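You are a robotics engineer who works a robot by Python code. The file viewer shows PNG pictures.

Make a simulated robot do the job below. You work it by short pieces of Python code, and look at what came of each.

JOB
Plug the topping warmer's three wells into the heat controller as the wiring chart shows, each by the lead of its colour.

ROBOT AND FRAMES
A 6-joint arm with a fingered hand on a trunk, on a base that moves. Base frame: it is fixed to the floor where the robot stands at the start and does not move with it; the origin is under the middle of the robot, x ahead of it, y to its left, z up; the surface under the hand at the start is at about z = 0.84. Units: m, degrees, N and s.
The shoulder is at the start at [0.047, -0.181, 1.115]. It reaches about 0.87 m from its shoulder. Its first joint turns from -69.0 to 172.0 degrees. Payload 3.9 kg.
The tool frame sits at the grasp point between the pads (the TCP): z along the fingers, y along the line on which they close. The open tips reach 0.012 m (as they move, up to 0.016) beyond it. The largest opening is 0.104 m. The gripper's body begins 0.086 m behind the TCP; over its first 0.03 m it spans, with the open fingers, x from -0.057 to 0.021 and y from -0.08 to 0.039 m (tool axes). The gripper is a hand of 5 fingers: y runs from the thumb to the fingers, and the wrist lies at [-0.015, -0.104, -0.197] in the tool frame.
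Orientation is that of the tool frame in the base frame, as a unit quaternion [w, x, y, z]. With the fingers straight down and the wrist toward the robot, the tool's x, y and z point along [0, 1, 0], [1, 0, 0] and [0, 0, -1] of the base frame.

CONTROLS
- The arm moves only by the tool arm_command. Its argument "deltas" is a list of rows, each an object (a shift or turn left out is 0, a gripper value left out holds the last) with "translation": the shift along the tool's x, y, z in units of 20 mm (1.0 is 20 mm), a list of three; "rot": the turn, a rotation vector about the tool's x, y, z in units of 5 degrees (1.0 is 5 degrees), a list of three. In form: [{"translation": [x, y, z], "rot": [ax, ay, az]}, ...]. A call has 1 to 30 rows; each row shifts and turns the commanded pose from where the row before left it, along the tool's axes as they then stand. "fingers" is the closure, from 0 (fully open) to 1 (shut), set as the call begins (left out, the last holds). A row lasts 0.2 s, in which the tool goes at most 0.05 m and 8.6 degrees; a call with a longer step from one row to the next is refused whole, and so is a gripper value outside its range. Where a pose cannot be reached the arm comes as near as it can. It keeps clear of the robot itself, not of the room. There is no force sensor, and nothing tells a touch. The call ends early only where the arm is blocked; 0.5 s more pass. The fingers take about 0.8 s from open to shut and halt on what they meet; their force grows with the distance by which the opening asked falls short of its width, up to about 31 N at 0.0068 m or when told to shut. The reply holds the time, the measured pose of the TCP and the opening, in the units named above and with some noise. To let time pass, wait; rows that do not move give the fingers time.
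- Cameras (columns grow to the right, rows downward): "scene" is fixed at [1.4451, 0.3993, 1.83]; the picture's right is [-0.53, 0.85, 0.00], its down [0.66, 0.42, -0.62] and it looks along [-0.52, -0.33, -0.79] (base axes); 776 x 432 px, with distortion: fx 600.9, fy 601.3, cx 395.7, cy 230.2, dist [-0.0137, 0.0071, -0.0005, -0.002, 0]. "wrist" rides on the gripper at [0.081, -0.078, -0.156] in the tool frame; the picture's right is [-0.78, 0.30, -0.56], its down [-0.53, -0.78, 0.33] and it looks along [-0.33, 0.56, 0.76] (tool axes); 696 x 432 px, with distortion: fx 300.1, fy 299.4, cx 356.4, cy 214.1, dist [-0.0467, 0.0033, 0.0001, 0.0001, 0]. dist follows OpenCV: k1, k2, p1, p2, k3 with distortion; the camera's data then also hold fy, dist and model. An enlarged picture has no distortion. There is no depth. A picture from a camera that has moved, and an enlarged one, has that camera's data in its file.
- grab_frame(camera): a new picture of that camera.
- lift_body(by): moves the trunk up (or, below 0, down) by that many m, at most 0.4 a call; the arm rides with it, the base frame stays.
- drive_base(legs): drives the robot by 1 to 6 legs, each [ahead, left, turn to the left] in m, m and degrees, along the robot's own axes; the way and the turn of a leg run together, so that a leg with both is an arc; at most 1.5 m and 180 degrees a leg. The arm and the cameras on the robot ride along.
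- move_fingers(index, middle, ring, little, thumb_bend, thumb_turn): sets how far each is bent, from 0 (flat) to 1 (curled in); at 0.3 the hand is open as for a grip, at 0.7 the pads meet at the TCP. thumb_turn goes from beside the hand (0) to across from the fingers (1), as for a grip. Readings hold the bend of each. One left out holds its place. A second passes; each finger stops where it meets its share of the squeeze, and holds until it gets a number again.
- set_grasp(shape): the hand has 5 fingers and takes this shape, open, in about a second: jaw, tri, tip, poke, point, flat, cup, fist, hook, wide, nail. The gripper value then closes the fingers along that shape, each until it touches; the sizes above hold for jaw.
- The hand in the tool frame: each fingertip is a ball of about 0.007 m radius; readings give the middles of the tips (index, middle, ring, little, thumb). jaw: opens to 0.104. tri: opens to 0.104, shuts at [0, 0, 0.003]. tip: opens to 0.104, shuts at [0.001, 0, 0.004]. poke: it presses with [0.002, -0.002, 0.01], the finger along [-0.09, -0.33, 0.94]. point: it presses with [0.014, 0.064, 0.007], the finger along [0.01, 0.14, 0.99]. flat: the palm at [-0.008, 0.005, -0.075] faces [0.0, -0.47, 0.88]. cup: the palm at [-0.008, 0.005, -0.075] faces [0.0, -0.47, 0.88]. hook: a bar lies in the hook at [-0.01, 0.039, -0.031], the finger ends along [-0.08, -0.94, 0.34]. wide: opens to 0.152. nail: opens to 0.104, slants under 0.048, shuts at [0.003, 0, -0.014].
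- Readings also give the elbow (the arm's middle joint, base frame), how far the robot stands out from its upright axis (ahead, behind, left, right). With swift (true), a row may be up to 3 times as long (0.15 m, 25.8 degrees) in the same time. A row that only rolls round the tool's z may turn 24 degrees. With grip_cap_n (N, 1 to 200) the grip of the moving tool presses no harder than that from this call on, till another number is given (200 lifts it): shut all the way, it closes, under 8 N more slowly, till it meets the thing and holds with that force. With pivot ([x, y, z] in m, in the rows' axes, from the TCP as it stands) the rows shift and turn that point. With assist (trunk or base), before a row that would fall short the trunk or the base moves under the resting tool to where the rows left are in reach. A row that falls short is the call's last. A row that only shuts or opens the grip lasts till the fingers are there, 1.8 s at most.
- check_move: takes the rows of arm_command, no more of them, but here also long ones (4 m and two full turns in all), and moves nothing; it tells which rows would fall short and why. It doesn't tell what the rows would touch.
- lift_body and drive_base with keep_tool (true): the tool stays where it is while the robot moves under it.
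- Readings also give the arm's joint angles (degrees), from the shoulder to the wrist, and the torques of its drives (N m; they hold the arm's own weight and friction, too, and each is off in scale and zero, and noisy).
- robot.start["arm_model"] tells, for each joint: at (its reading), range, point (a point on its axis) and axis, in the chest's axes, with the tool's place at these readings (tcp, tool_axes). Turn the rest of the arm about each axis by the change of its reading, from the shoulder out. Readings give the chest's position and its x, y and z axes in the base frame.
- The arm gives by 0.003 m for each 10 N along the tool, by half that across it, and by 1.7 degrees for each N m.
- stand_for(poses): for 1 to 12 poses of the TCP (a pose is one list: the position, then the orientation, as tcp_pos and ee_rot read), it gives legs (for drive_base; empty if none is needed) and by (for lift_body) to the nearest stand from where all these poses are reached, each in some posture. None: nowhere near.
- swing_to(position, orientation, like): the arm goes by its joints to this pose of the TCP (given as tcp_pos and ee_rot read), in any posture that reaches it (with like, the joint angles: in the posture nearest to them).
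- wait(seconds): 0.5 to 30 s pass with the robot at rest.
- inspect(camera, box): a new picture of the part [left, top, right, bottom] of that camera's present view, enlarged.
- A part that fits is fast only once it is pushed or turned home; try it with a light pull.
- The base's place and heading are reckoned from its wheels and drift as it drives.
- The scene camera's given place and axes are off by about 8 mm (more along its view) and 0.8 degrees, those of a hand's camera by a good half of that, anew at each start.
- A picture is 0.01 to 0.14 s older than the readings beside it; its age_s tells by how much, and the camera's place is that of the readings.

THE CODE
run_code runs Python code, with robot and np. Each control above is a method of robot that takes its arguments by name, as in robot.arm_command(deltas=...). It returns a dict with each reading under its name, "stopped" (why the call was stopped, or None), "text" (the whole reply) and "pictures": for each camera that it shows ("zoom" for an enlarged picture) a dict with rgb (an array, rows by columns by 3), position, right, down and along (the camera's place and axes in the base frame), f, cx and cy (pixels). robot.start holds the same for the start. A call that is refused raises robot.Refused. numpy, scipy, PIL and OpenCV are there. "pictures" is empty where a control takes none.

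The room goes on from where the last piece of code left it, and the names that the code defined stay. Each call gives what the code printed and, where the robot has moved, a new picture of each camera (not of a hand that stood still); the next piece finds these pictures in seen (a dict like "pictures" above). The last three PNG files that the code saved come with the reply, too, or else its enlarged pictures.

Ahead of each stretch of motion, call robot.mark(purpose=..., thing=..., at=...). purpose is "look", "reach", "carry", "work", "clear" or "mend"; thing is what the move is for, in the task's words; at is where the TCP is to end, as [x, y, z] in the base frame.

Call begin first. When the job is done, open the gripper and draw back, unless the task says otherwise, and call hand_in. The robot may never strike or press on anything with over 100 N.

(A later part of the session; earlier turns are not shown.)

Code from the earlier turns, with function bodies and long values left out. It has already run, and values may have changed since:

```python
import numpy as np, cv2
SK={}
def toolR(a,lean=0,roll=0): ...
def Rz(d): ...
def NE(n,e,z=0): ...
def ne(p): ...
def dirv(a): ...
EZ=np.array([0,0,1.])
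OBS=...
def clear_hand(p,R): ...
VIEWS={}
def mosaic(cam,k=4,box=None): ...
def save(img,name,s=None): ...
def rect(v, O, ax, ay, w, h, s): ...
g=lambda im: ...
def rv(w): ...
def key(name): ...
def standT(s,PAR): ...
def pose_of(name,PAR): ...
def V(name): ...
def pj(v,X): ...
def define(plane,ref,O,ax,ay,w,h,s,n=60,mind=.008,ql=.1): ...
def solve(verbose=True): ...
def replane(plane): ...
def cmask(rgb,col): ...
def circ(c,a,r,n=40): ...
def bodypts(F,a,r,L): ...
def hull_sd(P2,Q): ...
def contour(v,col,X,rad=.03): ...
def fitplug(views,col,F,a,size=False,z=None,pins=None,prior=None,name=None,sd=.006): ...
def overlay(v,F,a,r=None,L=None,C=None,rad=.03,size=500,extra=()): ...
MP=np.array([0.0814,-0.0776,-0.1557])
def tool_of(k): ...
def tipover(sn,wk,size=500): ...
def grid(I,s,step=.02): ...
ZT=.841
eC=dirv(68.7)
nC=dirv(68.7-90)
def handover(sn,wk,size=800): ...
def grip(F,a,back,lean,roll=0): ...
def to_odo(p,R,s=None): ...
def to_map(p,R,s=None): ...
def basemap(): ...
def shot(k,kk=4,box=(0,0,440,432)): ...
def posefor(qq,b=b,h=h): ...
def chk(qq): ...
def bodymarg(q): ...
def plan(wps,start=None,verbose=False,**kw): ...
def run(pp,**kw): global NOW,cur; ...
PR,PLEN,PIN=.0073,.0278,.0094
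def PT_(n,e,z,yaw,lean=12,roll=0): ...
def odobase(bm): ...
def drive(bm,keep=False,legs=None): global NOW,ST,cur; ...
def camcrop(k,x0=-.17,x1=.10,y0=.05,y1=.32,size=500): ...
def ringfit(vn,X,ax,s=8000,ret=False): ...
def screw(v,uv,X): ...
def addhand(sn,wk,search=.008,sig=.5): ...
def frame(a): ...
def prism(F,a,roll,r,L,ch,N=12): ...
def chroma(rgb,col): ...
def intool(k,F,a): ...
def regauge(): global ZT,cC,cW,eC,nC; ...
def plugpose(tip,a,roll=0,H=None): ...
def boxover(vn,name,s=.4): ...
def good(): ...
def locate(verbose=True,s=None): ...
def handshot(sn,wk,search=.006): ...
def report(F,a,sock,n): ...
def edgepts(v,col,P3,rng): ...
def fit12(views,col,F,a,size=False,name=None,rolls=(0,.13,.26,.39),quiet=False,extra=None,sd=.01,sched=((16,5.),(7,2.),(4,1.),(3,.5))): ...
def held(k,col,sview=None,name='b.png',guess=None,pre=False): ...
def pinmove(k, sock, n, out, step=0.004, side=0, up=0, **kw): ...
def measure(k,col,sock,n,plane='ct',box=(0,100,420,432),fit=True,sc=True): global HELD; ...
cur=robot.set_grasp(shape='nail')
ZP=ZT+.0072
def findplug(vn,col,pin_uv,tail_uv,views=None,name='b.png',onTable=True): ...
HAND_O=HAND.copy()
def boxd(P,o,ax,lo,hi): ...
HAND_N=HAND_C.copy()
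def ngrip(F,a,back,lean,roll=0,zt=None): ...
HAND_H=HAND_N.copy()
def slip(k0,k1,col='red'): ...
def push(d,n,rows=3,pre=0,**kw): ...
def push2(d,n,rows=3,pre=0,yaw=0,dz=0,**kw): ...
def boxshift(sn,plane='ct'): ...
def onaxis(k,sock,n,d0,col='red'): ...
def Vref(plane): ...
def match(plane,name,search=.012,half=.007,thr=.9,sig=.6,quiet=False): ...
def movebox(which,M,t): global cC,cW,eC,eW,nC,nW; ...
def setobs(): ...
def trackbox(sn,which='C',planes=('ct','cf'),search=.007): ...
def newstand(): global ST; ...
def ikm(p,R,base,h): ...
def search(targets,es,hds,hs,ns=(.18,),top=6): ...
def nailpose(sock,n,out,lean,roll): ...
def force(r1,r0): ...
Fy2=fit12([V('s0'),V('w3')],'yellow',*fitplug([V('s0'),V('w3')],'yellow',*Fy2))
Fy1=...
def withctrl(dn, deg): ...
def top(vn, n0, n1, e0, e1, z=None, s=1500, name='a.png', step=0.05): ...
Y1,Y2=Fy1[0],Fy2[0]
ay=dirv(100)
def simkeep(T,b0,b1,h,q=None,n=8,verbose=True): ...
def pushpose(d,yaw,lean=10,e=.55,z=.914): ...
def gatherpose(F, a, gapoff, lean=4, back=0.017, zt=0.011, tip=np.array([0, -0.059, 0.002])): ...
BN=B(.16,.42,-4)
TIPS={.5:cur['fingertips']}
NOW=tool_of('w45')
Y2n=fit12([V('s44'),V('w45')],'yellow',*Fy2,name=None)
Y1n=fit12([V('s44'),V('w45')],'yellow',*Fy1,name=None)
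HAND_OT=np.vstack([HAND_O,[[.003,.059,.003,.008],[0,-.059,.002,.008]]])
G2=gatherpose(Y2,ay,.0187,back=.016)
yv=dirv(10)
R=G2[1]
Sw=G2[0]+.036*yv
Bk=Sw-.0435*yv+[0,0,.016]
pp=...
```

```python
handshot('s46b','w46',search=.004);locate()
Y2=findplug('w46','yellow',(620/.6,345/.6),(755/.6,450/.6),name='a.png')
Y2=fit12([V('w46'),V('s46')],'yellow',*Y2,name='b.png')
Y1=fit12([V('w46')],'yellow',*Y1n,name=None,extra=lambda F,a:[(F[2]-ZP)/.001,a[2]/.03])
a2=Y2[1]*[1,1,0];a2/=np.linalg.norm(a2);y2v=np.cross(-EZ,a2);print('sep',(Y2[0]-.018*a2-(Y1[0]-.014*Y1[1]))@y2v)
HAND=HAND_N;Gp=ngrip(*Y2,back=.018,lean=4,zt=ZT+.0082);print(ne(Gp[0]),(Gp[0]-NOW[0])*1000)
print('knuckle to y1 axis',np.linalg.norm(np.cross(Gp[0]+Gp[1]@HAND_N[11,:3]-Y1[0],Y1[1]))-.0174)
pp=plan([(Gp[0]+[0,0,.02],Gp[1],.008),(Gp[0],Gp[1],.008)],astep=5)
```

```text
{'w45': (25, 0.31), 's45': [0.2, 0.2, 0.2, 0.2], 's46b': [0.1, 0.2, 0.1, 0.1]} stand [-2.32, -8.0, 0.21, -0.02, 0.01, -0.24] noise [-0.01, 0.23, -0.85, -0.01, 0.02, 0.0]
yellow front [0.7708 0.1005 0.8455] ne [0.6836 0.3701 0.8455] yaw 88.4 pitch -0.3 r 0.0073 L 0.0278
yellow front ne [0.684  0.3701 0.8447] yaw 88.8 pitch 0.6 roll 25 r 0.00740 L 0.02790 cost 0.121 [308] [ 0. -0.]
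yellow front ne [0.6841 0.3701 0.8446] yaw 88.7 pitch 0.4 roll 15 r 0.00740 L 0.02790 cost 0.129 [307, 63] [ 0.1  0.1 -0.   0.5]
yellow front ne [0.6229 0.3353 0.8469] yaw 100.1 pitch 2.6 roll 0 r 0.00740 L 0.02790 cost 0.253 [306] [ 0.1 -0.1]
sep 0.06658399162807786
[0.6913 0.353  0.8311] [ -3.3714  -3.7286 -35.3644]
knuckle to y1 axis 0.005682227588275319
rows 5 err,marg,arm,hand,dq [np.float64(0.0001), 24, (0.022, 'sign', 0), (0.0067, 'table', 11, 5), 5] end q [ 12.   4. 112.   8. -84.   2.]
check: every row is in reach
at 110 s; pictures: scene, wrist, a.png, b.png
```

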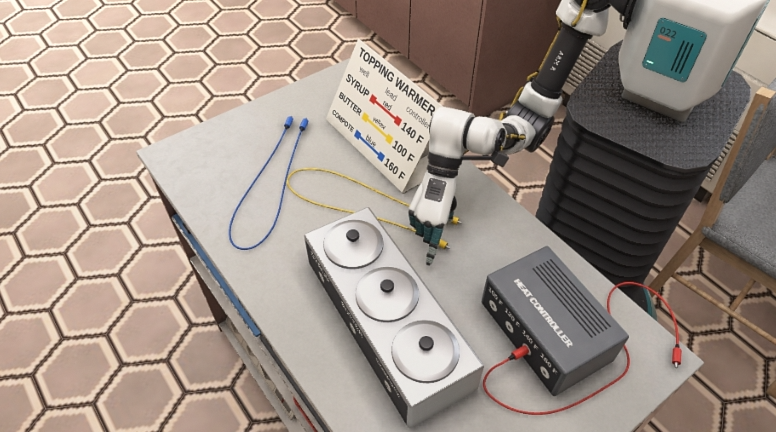

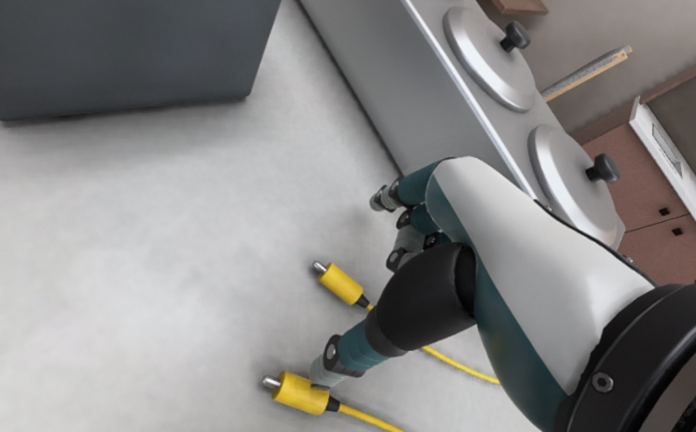

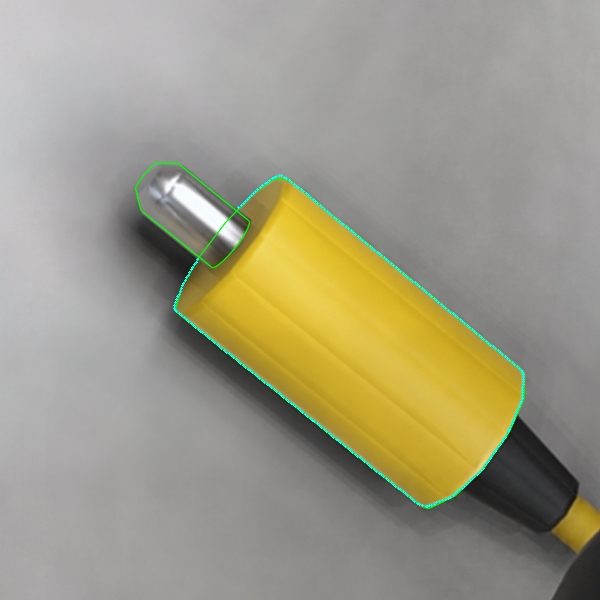

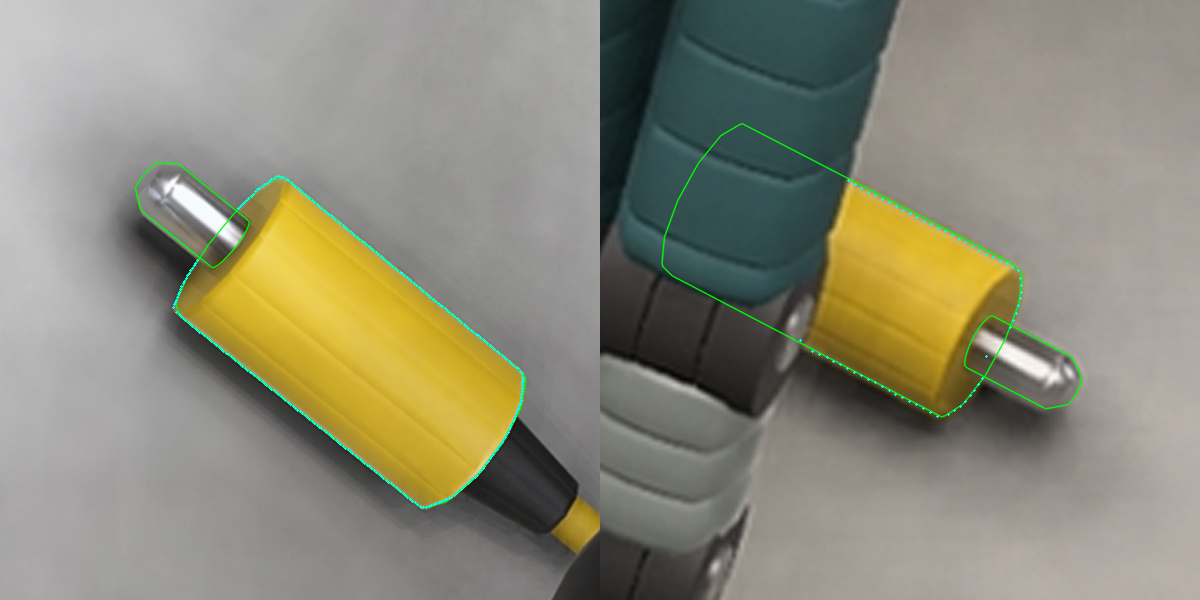

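```python
print((tool_of('w46')[0]-NOW[0])*1000)
NOW=(tool_of('w46')[0],NOW[1])
robot.mark(purpose='reach',thing='yellow lead, first plug',at=to_odo(*Gp)[0].tolist())
pp=plan([(Gp[0]+[0,0,.024],Gp[1],.006),(Gp[0]+[0,0,.008],Gp[1],.009),(Gp[0],Gp[1],.005)],astep=5)
run(pp,fingers=.75)
shot('w47',6,(290,205,420,340));p,R=tool_of('w47');F,a=fit12([V('w47')],'yellow',*Y2,name='a.png');intool('w47',F,a);print((p-Gp[0])*1000);save(VIEWS['w47'],'b.png')
```

```text
[ 0.7638  0.9717 -0.5969]
rows 6 err,marg,arm,hand,dq [np.float64(0.0001), 24, (0.023, 'sign', 0), (0.0067, 'table', 11, 6), 4] end q [ 12.   4. 112.   8. -84.   2.]
check: every row is in reach
{'stopped': None, 'time_s': 111.9, 'tcp_pos': [0.7754, 0.0894, 0.8328], 'ee_rot': [-0.024, 0.712, 0.701, 0.026], 'opening': 0.0298, 'bend': [0.71, 0.93, 0.95, 0.96, 0.48, 1.0], 'joint angles': [11.5, 3.6, 0.0, 113.1, 7.9, -84.6, 1.5], 'robot x, y, heading': [0.3023, 0.342, -3.2], 'chest position': [0.2866, 0.3401, 1.2206]}
tips [[0.0016, 0.0192, -0.0136], [-0.0081, -0.0041, -0.0469], [-0.0246, -0.0074, -0.0551], [-0.0363, -0.0092, -0.0618], [0.0019, -0.0255, -0.0147]]
torques [7.06, 0.51, -0.34, 6.82, -0.58, 0.51, 0.04]
miss mm [0.3001 0.0405 1.9653] [ 0.0329 -0.1234  0.1955]
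yellow front ne [0.6837 0.3706 0.844 ] yaw 87.5 pitch -1.7 roll 26 r 0.00740 L 0.02790 cost 0.146 [389] [0. 0.]
   w47 in tool: pin tip [28.7533 -0.6171 -9.9649] centre [  5.4851  -1.2016 -12.3758] lean 5.9 yaw 1.4 tips mid [  1.75  -3.15 -14.15]
[-0.2443  0.5848  0.552 ]
at 112 s; pictures: scene, wrist, a.png, b.png
```

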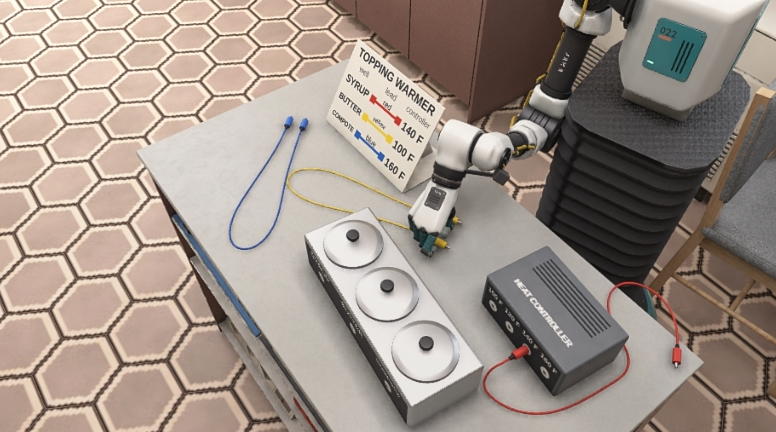

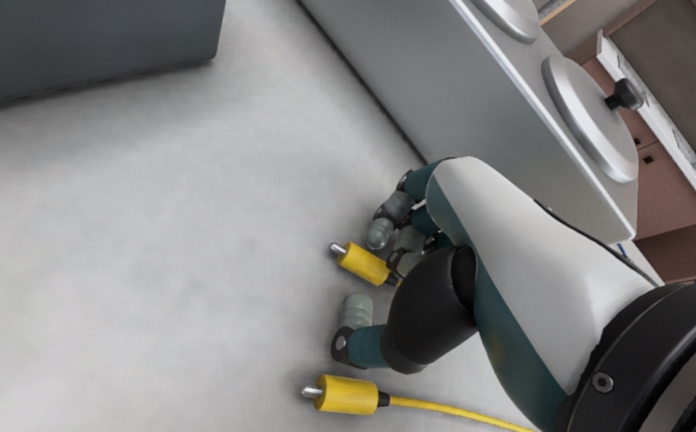

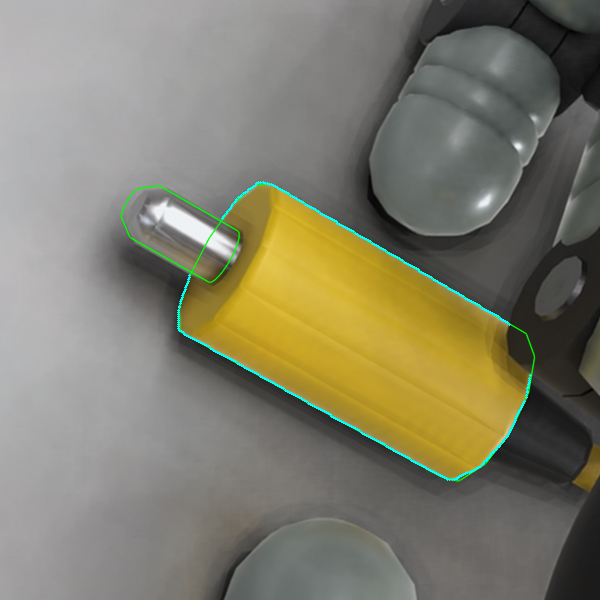

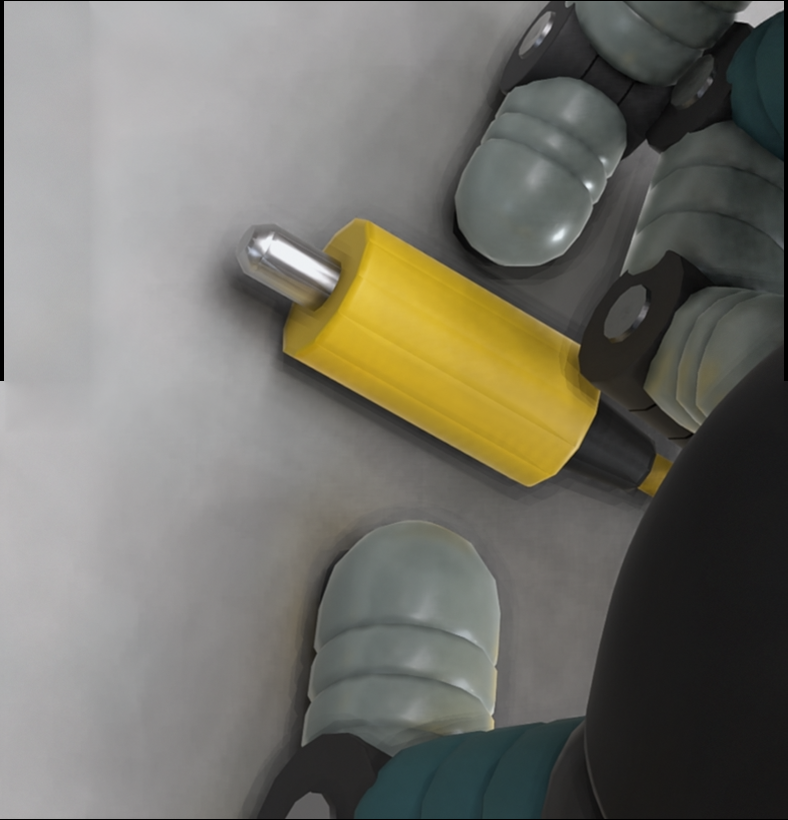

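```python
P=(NOW[0]+[0,0,-.0008],NOW[1]);run([NOW,P,P],fingers=1.0,grip_cap_n=5)
shot('w48',6,(290,205,420,340));save(VIEWS['w48'],'b.png');p,R=tool_of('w48');F,a=fit12([V('w48')],'yellow',F,a,name='a.png');HELD=intool('w48',F,a)
```

```text
{'stopped': None, 'time_s': 113.0, 'tcp_pos': [0.7754, 0.0894, 0.8323], 'ee_rot': [-0.024, 0.712, 0.701, 0.026], 'opening': 0.0127, 'bend': [0.74, 0.98, 1.0, 1.0, 0.5, 1.0], 'joint angles': [11.4, 3.6, 0.0, 113.1, 7.9, -84.5, 1.5], 'robot x, y, heading': [0.3023, 0.342, -3.2], 'chest position': [0.2867, 0.3399, 1.2205]}
tips [[0.0028, 0.011, -0.014], [-0.009, -0.004, -0.0554], [-0.0244, -0.0064, -0.0629], [-0.0359, -0.0066, -0.0677], [0.0014, -0.0161, -0.0161]]
torques [7.4, 0.77, -0.38, 7.12, -0.63, 0.37, -0.01]
miss mm [0.3    0.0404 2.2653] [ 0.0329 -0.1234  0.1955]
yellow front ne [0.6822 0.3702 0.8445] yaw 89.7 pitch 0.0 roll 27 r 0.00740 L 0.02790 cost 0.186 [347] [ 0. -0.]
   w48 in tool: pin tip [ 28.8678  -2.5869 -11.165 ] centre [  5.5338  -2.2938 -12.897 ] lean 4.2 yaw -0.7 tips mid [  2.1   -2.55 -15.05]
at 113 s; pictures: scene, wrist, b.png, a.png
```

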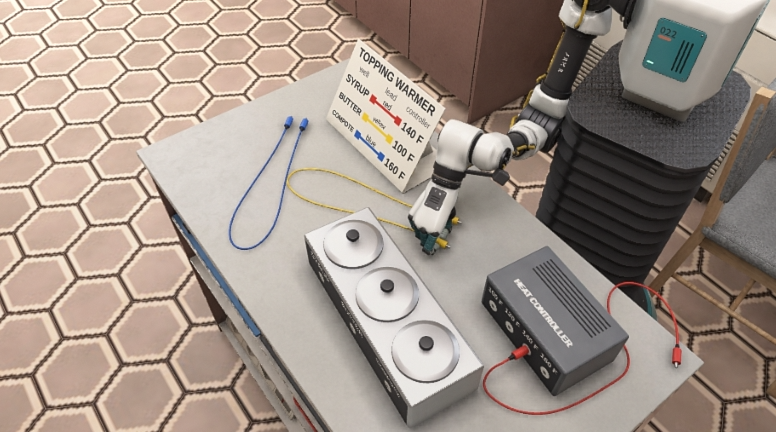

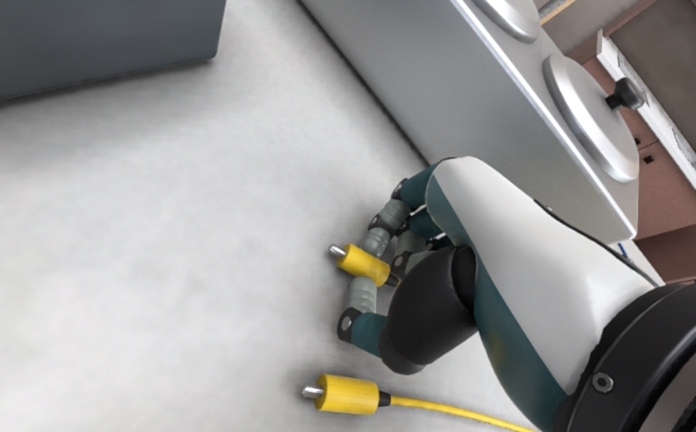

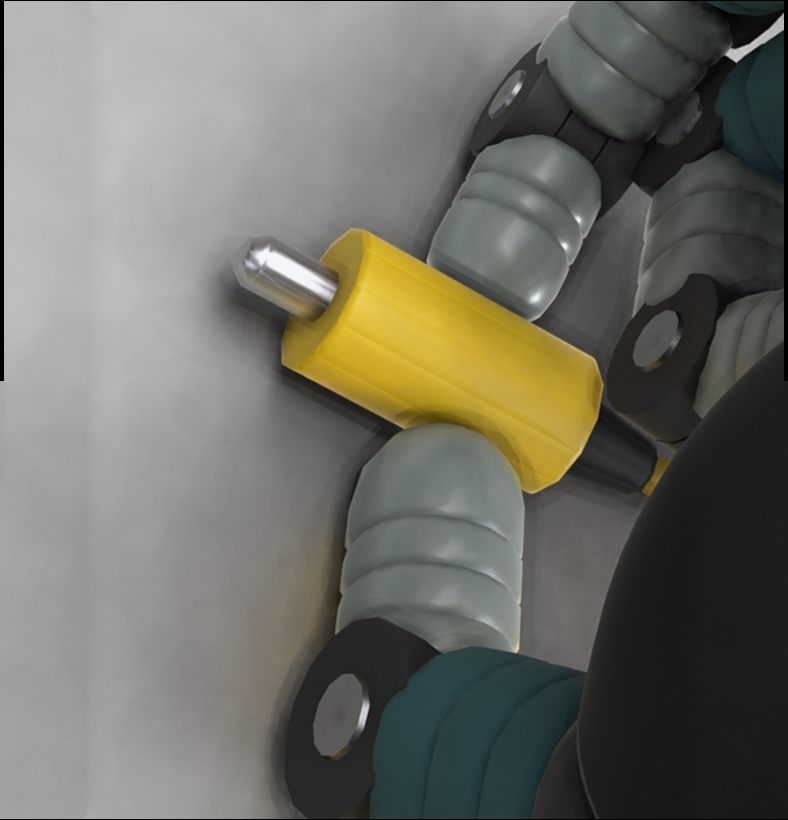

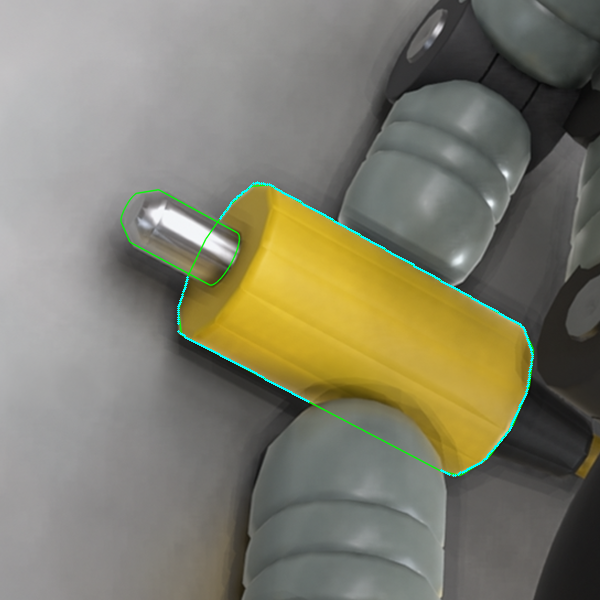

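```python
robot.mark(purpose='carry',thing='yellow lead plug to 100 F',at=to_odo(*nailpose(SK['100'],nC,.035,4,0))[0].tolist())
pp=[(NOW[0]+[0,0,z],NOW[1]) for z in(0,.004,.012,.02,.028,.036,.044)];run(pp)
shot('w49',6,(290,205,420,340));HELD=held('w49','yellow',name='a.png')
```

```text
{'stopped': None, 'time_s': 114.7, 'tcp_pos': [0.7737, 0.0891, 0.8755], 'ee_rot': [-0.024, 0.712, 0.701, 0.026], 'opening': 0.0101, 'bend': [0.74, 1.0, 1.0, 1.0, 0.5, 1.0], 'joint angles': [15.0, 3.9, 0.0, 117.6, 8.3, -92.5, 2.5], 'robot x, y, heading': [0.3023, 0.342, -3.2], 'chest position': [0.287, 0.3399, 1.2205]}
tips [[0.0037, 0.0111, -0.013], [-0.0091, -0.0034, -0.0572], [-0.0244, -0.0047, -0.0634], [-0.0362, -0.0061, -0.0691], [0.0026, -0.0138, -0.0159]]
torques [8.59, 0.49, -0.39, 7.12, -0.6, 0.55, 0.06]
miss mm [-1.3951 -0.2387  1.4657] [ 0.0329 -0.1234  0.1955]
yellow front ne [0.6831 0.3715 0.8894] yaw 89.2 pitch 2.8 roll 28 r 0.00740 L 0.02790 cost 0.214 [340] [ 0. -0.]
   w49 in tool: pin tip [ 29.4973  -1.2978 -11.5119] centre [  6.1043  -1.1774 -12.0723] lean 1.4 yaw -0.3 tips mid [  3.15  -1.35 -14.45]
at 115 s; pictures: scene, wrist, a.png
```

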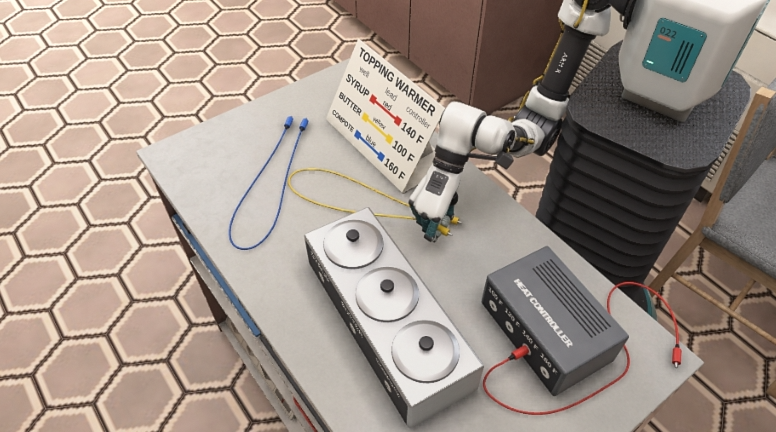

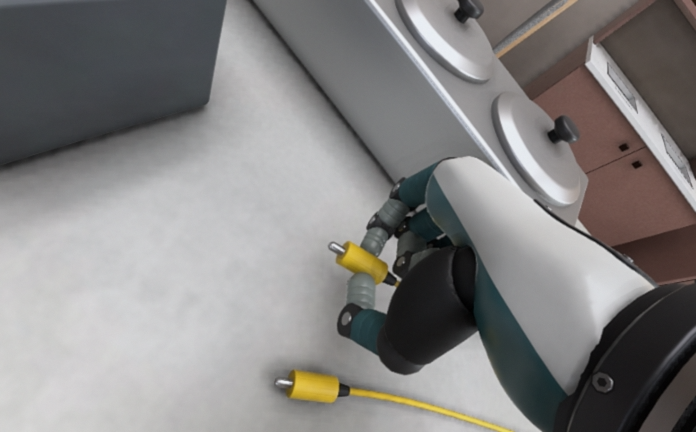

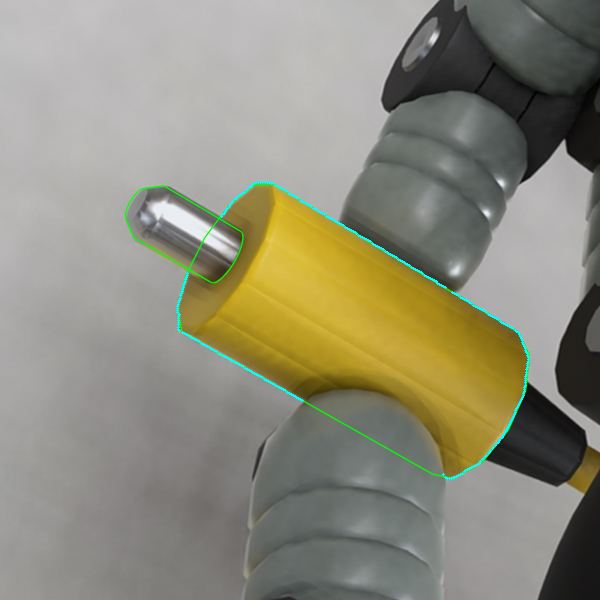

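```python
HAND=HAND_H
def pinpath(pp,sock=None):
    o=[]
    for p_,R_ in pp:
        W=np.array([p_+R_@(HELD[0]+PIN*HELD[1]),p_+R_@(HELD[0]-.04*HELD[1])])
        o.append(min((round(float(boxd(W,*OBS[k]).min()),4),k) for k in OBS))
    return min(o)
T1=plugpose(SK['100']+.009*nC,-nC);print(ne(T1[0]),clear_hand(*T1))
wps=[(NE(.715,.39,.878),toolR(dirv(112),3)),(T1[0]-.085*eC+.002*nC+[0,0,.008],Rz(-8)@T1[1]),(T1[0]-.04*eC+.002*nC+[0,0,.002],T1[1],.02),(T1[0],T1[1],.015)]
pp=plan(wps,astep=7,verbose=True);print(pinpath(pp))
```

```text
[0.7572 0.5405 0.8649] [(0.0122, 'warmer', 8), (0.0203, 'ctrl', 3)]
0 [0.691 0.353 0.874] [ 15.   4. 116.   8. -92.   3.] 0.0 (0.038, 'sign') (0.047, 'table', 11)
1 [0.698 0.363 0.876] [ 18.   5. 114.  13. -93.  -3.] 0.0 (0.035, 'sign') (0.0487, 'table', 11)
2 [0.705 0.374 0.877] [ 20.   6. 112.  18. -93.  -8.] 0.0 (0.035, 'sign') (0.0416, 'warmer', 8)
3 [0.712 0.386 0.878] [ 23.   6. 109.  21. -94. -14.] 0.0 (0.039, 'sign') (0.0339, 'warmer', 8)
4 [0.72  0.398 0.878] [ 25.   5. 105.  25. -95. -20.] 0.0 (0.043, 'sign') (0.0268, 'warmer', 8)
5 [0.728 0.411 0.877] [ 28.   5. 101.  28. -96. -26.] 0.0 (0.049, 'sign') (0.0199, 'warmer', 8)
6 [0.736 0.425 0.876] [ 32.   4.  96.  30. -96. -33.] 0.0 (0.055, 'table') (0.0139, 'warmer', 8)
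7 [0.744 0.44  0.875] [ 35.   3.  90.  32. -97. -40.] 0.0 (0.059, 'table') (0.0096, 'warmer', 8)
8 [0.749 0.456 0.873] [ 39.   2.  85.  33. -98. -46.] 0.0 (0.067, 'table') (0.0077, 'warmer', 8)
9 [0.753 0.475 0.87 ] [ 41.  -0.  80.  32. -98. -50.] 0.0 (0.075, 'table') (0.0078, 'warmer', 8)
10 [0.754 0.495 0.867] [ 43.  -3.  75.  31. -97. -53.] 0.0 (0.083, 'table') (0.0099, 'warmer', 8)
11 [0.756 0.512 0.866] [ 45.  -4.  72.  30. -96. -54.] 0.0 (0.09, 'table') (0.0108, 'warmer', 8)
12 [0.757 0.527 0.865] [ 46.  -6.  70.  28. -95. -55.] 0.0 (0.089, 'warmer') (0.0113, 'warmer', 8)
13 [0.757 0.541 0.865] [ 47.  -7.  68.  27. -93. -55.] 0.0 (0.089, 'warmer') (0.0122, 'warmer', 8)
rows 13 err,marg,arm,hand,dq [0, 16, (0.035, 'sign', 1), (0.0077, 'warmer', 8, 8), 7] end q [ 47.  -7.  68.  27. -93. -55.]
check: every row is in reach
(0.0095, 'ctrl')
at 115 s; pictures: scene, wrist
```

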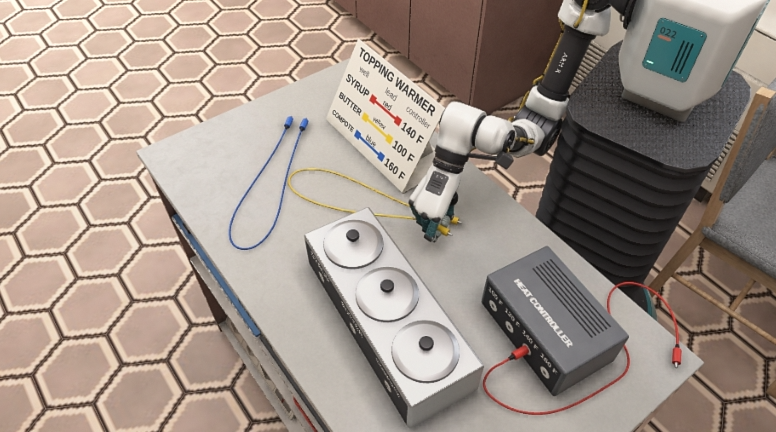

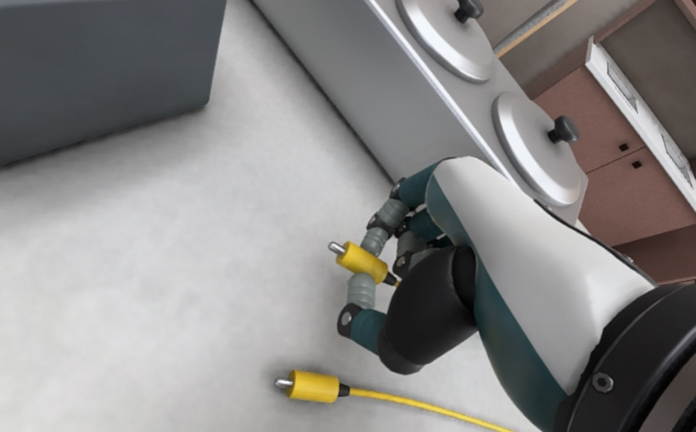

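```python
wps=[(NE(.712,.39,.878),toolR(dirv(112),3)),(T1[0]-.085*eC-.004*nC+[0,0,.008],Rz(-8)@T1[1]),(T1[0]-.04*eC+[0,0,.002],T1[1],.02),(T1[0],T1[1],.015)]
pp=plan(wps,astep=7);print(pinpath(pp));run(pp);r_free=cur
shot('w50',5,(0,100,420,432));shot('w50b',6,(290,205,420,340));match('ct','w50',search=.004,half=.006,thr=.9);handshot('s50','w50');locate()
p,R=tool_of('w50');print('tool vs commanded',(p-NOW[0])*1000);report(p+R@HELD[0],R@HELD[1],SK['100'],nC)
save(VIEWS['w50b'],'b.png');VIEWS['s50b']=mosaic('scene',6,(420,260,549,375));save(VIEWS['s50b'],'c.png')
```

```text
rows 13 err,marg,arm,hand,dq [0, 16, (0.035, 'sign', 1), (0.0118, 'warmer', 8, 12), 7] end q [ 47.  -7.  68.  27. -93. -55.]
check: every row is in reach
(0.0095, 'ctrl')
{'stopped': None, 'time_s': 118.3, 'tcp_pos': [0.9014, 0.2419, 0.8644], 'ee_rot': [-0.013, 0.24, 0.971, 0.004], 'opening': 0.0107, 'bend': [0.74, 1.0, 1.0, 1.0, 0.5, 1.0], 'joint angles': [46.0, -7.9, 0.0, 69.7, 26.8, -94.2, -53.9], 'robot x, y, heading': [0.3023, 0.342, -3.2], 'chest position': [0.2891, 0.3413, 1.2205]}
tips [[0.0048, 0.0102, -0.0136], [-0.0091, -0.0034, -0.0572], [-0.0244, -0.0047, -0.0634], [-0.0362, -0.0061, -0.0691], [0.0026, -0.0138, -0.0159]]
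torques [12.79, -3.28, -0.24, 7.98, -0.09, 0.4, -0.02]
miss mm [-1.7378  0.6069 -0.2402] [ 0.1446  0.1292 -0.1705]
ct w50 4 of 4 shift mm [ 0.3 -0.2]
{'w45': (25, 0.31), 'w50': (4, 0.25), 's45': [0.2, 0.2, 0.2, 0.2], 's46b': [0.1, 0.2, 0.1, 0.1], 's50': [0.0, 0.1, 0.2, 0.1]} stand [-2.35, -8.08, 0.21, -0.02, 0.0, -0.22] noise [0.04, 0.18, -0.05, -0.01, 0.03, -0.05]
tool vs commanded [-1.1726  0.838  -1.187 ]
PIN TIP vs socket: out 7.60 side 0.27 up -1.11 mm; yaw -0.2 pitch 0.1
at 121 s; pictures: scene, wrist, b.png, c.png
```

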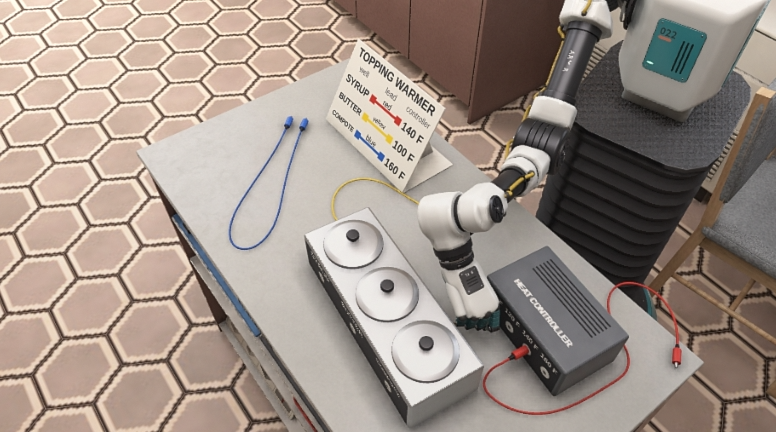

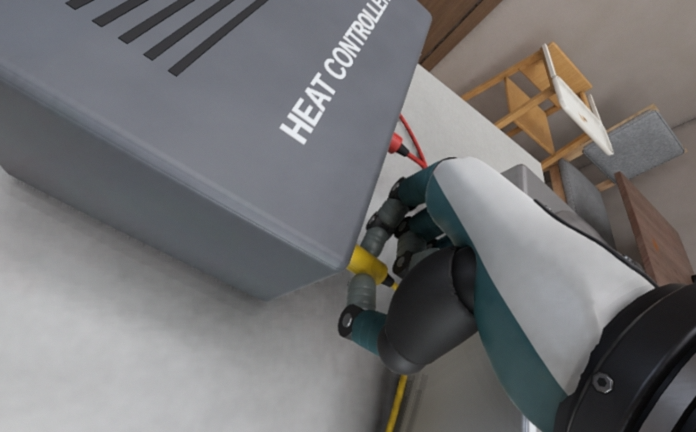

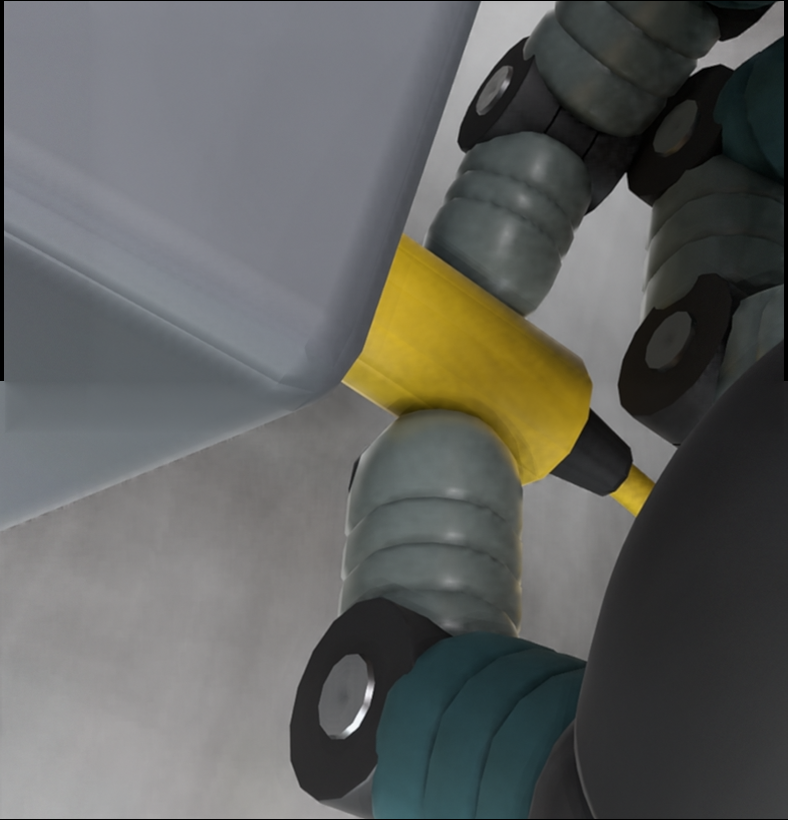

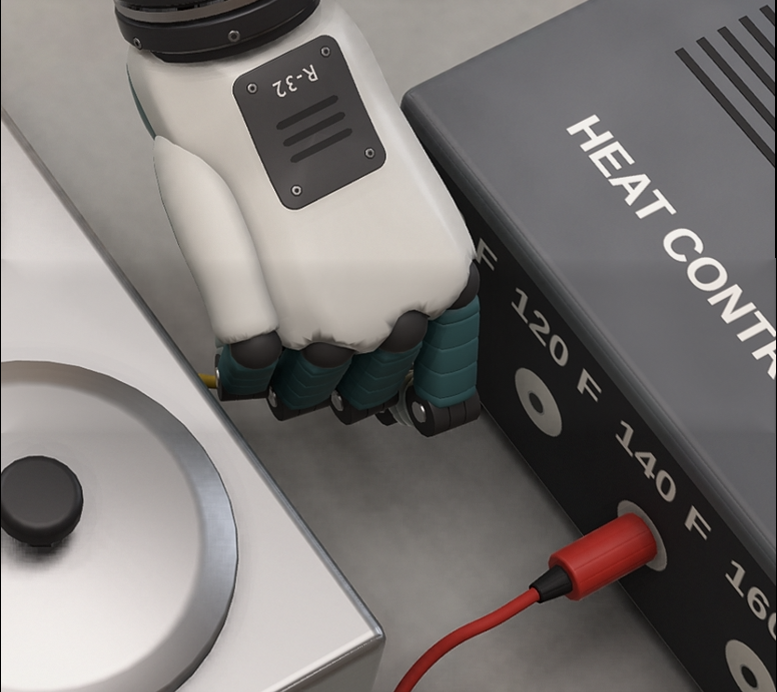

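```python
shot('w50c',6,(290,205,420,340))
for k in('w50b','w50c'):
    H=held(k,'yellow',name='a.png');p,R=tool_of(k);report(p+R@H[0],R@H[1],SK['100'],nC)
A=camcrop('w49',size=700);Bm=camcrop('w50c',size=700);save(np.hstack([A,Bm]),'b.png')
```

```text
yellow front ne [0.7358 0.5408 0.88  ] yaw 153.1 pitch 8.4 roll 23 r 0.00740 L 0.02790 cost 0.134 [210] [-0. -0.]
   w50b in tool: pin tip [ 30.0116  -2.6697 -16.736 ] centre [  6.787   -2.2253 -13.9112] lean -6.9 yaw -1.1 tips mid [  3.7   -1.8  -14.75]
PIN TIP vs socket: out 7.65 side -1.08 up 4.33 mm; yaw 0.7 pitch 8.4
yellow front ne [0.7358 0.5408 0.88  ] yaw 153.1 pitch 8.4 roll 23 r 0.00740 L 0.02790 cost 0.137 [212] [-0. -0.]
   w50c in tool: pin tip [ 29.9956  -2.651  -16.7117] centre [  6.7708  -2.212  -13.8874] lean -6.9 yaw -1.1 tips mid [  3.7   -1.8  -14.75]
PIN TIP vs socket: out 7.67 side -1.06 up 4.30 mm; yaw 0.6 pitch 8.4
at 121 s; pictures: a.png, b.png
```

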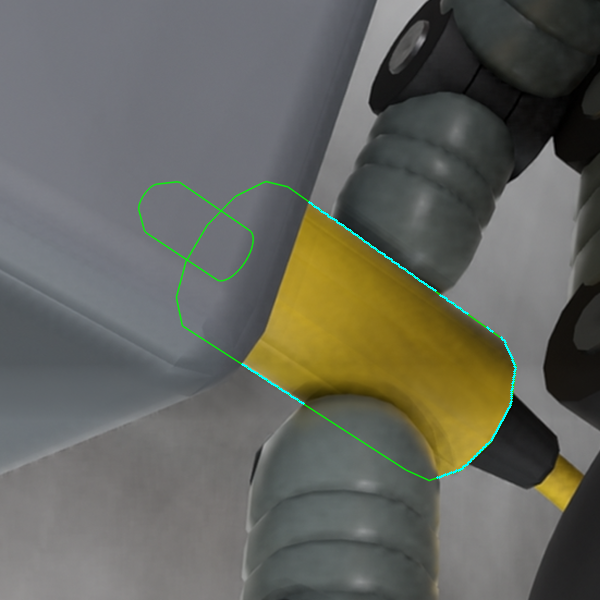

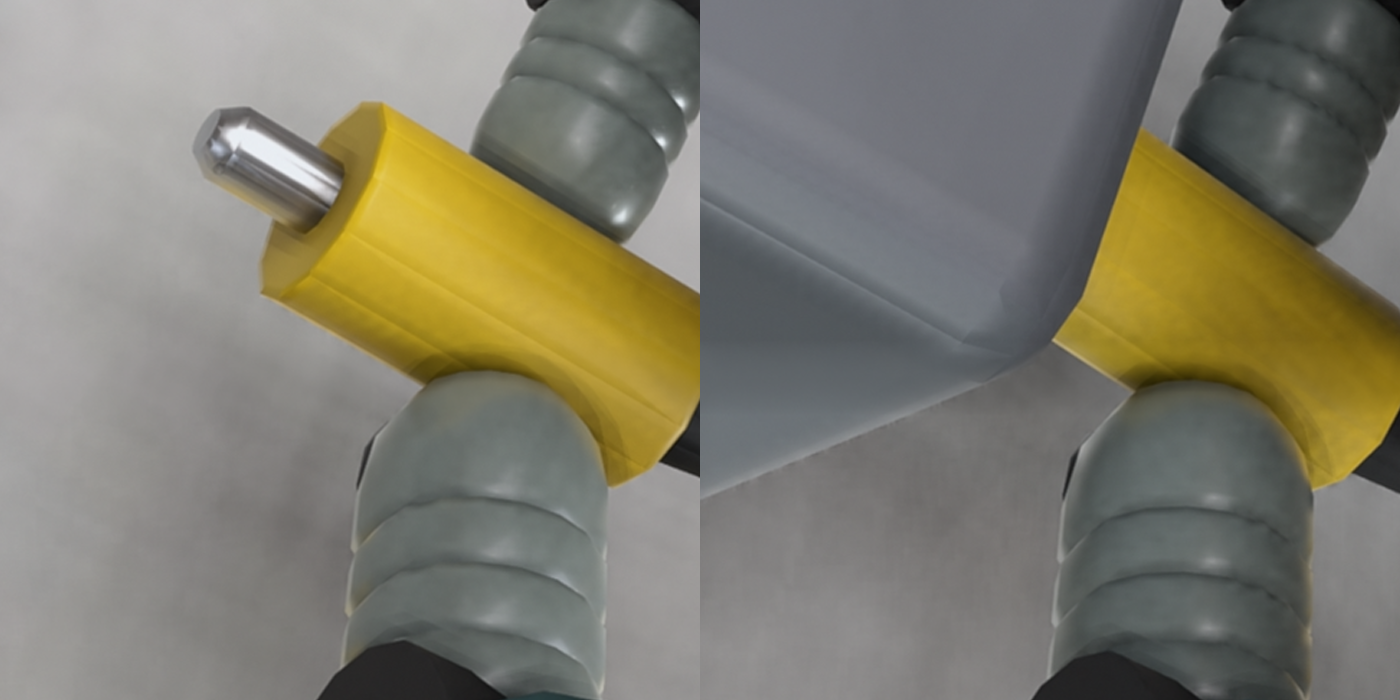

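```python
shot('w50d',4,(40,0,440,170));match('ct','w50d',search=.003,half=.006,thr=.9);locate()
def fixdepth(H,k,dy=.00017):
    # slide the single-view fit along the line of sight till the plug lies midway between the tips
    T=np.array(VIEWS[k]['reading']['fingertips']);m=(T[0]+T[4])/2;Ft,at=H;c=Ft+at*((m-Ft)@at);d=c-MP;d/=np.linalg.norm(d);s=(m[1]+dy-c[1])/d[1];print('depth fix mm %.2f'%(s*1000));return (Ft+.6*s*d,at)
HELD=fixdepth(H,'w50c');p,R=tool_of('w50');report(p+R@HELD[0],R@HELD[1],SK['100'],nC)
robot.mark(purpose='work',thing='yellow plug into 100 F',at=to_odo(*nailpose(SK['100'],nC,.02,2,0))[0].tolist())
pinmove('w50',SK['100'],nC,.0025,step=.003)
def meas(k,col,sock,n,plane='ct',box=(40,0,440,170)):
    global HELD
    shot(k,4,box);shot(k+'b',6,(290,205,420,340))
    for pl in plane.split(): match(pl,k,search=.003,half=.006,thr=.9)
    handshot('s'+k[1:],k);locate();p,R=tool_of(k);print('tool vs commanded',(p-NOW[0])*1000);print('if unmoved:',end=' ');report(p+R@HELD[0],R@HELD[1],sock,n)
    H=fixdepth(held(k+'b',col,name='a.png'),k+'b');report(p+R@H[0],R@H[1],sock,n);return H
H=meas('w51','yellow',SK['100'],nC)
```

```text
ct w50d 29 of 29 shift mm [0.5 0.3]
{'w50': (4, 4.57), 'w50d': (29, 0.66), 's45': [0.2, 0.2, 0.2, 0.2], 's46b': [0.1, 0.1, 0.1, 0.1], 's50': [0.3, 0.2, 0.1, 0.2]} stand [-2.47, -8.06, 0.19, -0.02, 0.02, -0.2] noise [0.06, 0.28, -0.1, 0.02, -0.11, -0.01]
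depth fix mm 1.25
PIN TIP vs socket: out 7.12 side -0.99 up 3.33 mm; yaw 0.7 pitch 8.6
move mm [-3.6404  3.0154 -3.3266]
{'stopped': None, 'time_s': 121.9, 'tcp_pos': [0.8976, 0.2436, 0.8615], 'ee_rot': [-0.013, 0.24, 0.971, 0.005], 'opening': 0.0107, 'bend': [0.74, 1.0, 1.0, 1.0, 0.5, 1.0], 'joint angles': [45.3, -8.2, 0.0, 70.6, 26.5, -94.2, -53.9], 'robot x, y, heading': [0.3023, 0.342, -3.2], 'chest position': [0.289, 0.3413, 1.2205]}
tips [[0.0048, 0.0102, -0.0136], [-0.0091, -0.0034, -0.0572], [-0.0244, -0.0047, -0.0634], [-0.0362, -0.0061, -0.0691], [0.0026, -0.0138, -0.0159]]
torques [12.59, -4.24, -0.8, 7.72, -0.24, 0.3, 0.03]
miss mm [-0.3278 -1.6217  1.6046] [ 0.1346 -0.1597 -0.032 ]
ct w51 28 of 28 shift mm [-1.6  0.3]
{'w51': (28, 0.65), 's45': [0.2, 0.2, 0.2, 0.2], 's46b': [0.1, 0.1, 0.1, 0.1], 's50': [0.3, 0.3, 0.1, 0.2], 's51': [0.6, 0.5, 0.6, 0.6]} stand [-2.56, -8.02, 0.31, -0.0, 0.03, -0.2] noise [0.14, -0.17, -0.48, 0.13, -0.05, 0.11]
tool vs commanded [ 0.8771 -0.5639  1.0474]
if unmoved: PIN TIP vs socket: out 3.50 side -0.08 up 0.99 mm; yaw 0.6 pitch 8.5
yellow front ne [0.7312 0.5417 0.8778] yaw 153.1 pitch 9.5 roll 24 r 0.00740 L 0.02790 cost 0.183 [129] [-0. -0.]
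   w51b in tool: pin tip [ 30.1781  -2.867  -17.5298] centre [  7.0074  -2.4237 -14.2925] lean -8.0 yaw -1.1 tips mid [  3.7   -1.8  -14.75]
depth fix mm 1.74
PIN TIP vs socket: out 3.46 side -0.17 up 1.57 mm; yaw 0.6 pitch 9.5
at 122 s; pictures: scene, wrist, a.png
```

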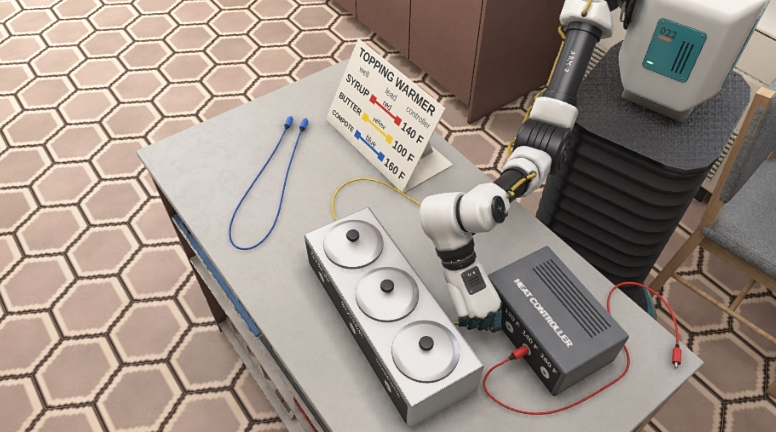

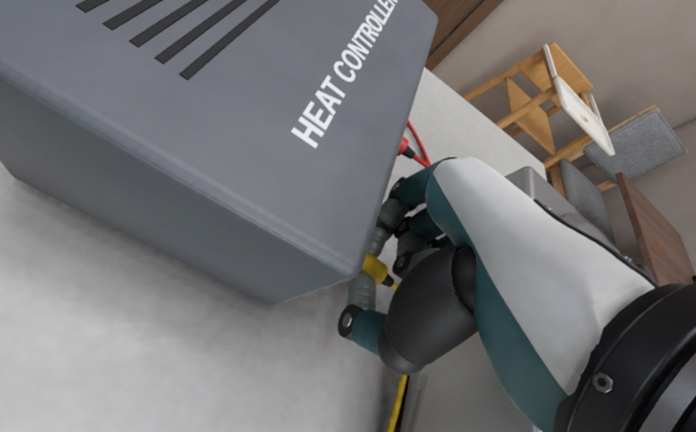

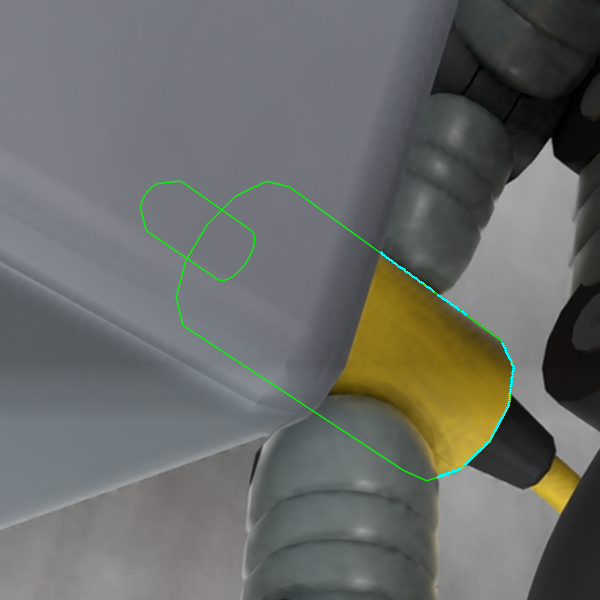

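```python
HELD=((HELD[0]+H[0])/2,(HELD[1]+H[1])/np.linalg.norm(HELD[1]+H[1]))
pinmove('w51',SK['100'],nC,-.002,step=.002,up=-.0002)
H=meas('w52','yellow',SK['100'],nC);slip('w51b','w52b','yellow');print('force',force(cur,r_free))
```

```text
move mm [-4.8036  2.645  -1.4797]
{'stopped': None, 'time_s': 123.3, 'tcp_pos': [0.8942, 0.2466, 0.8608], 'ee_rot': [-0.011, 0.24, 0.971, 0.003], 'opening': 0.0101, 'bend': [0.74, 1.0, 1.0, 1.0, 0.5, 1.0], 'joint angles': [44.3, -8.5, 0.0, 71.9, 26.1, -94.6, -53.7], 'robot x, y, heading': [0.3023, 0.342, -3.2], 'chest position': [0.2893, 0.3412, 1.2205]}
tips [[0.0034, 0.0113, -0.0139], [-0.0091, -0.0034, -0.0572], [-0.0244, -0.0047, -0.0634], [-0.0362, -0.0061, -0.0691], [0.0042, -0.0147, -0.0153]]
torques [12.78, -5.72, -0.19, 7.13, 0.05, -0.04, 0.07]
miss mm [ 0.1206 -0.6326  1.4414] [-0.111  -0.1916  0.0307]
ct w52 29 of 29 shift mm [-0.6  0.7]
{'s45': [0.2, 0.2, 0.2, 0.2], 's46b': [0.1, 0.1, 0.0, 0.1], 's50': [0.3, 0.2, 0.1, 0.2], 's51': [0.5, 0.5, 0.6, 0.6], 's52': [0.4, 0.7, 0.5, 0.6]} stand [-2.69, -7.85, 0.29, 0.01, 0.02, -0.19] noise [-0.62, -0.51, 0.09, 0.07, 0.12, -0.0]
tool vs commanded [ 1.2877 -1.1676 -0.0875]
if unmoved: PIN TIP vs socket: out -0.37 side -0.44 up -0.37 mm; yaw 0.6 pitch 8.8
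yellow front ne [0.7276 0.5436 0.8761] yaw 146.6 pitch 9.4 roll 24 r 0.00740 L 0.02790 cost 0.269 [86] [ 0. -0.]
   w52b in tool: pin tip [ 30.0493  -0.1207 -17.2858] centre [  6.9788  -2.297  -14.0338] lean -8.0 yaw 5.3 tips mid [  3.8  -1.7 -14.6]
depth fix mm 2.49
PIN TIP vs socket: out -0.05 side 2.44 up -0.68 mm; yaw -5.9 pitch 9.4
rear moved in hand: along -0.48 mm, across -1.12 mm, score 0.56
force [-2.5  0.4 -0.2]
at 123 s; pictures: scene, wrist, a.png
```

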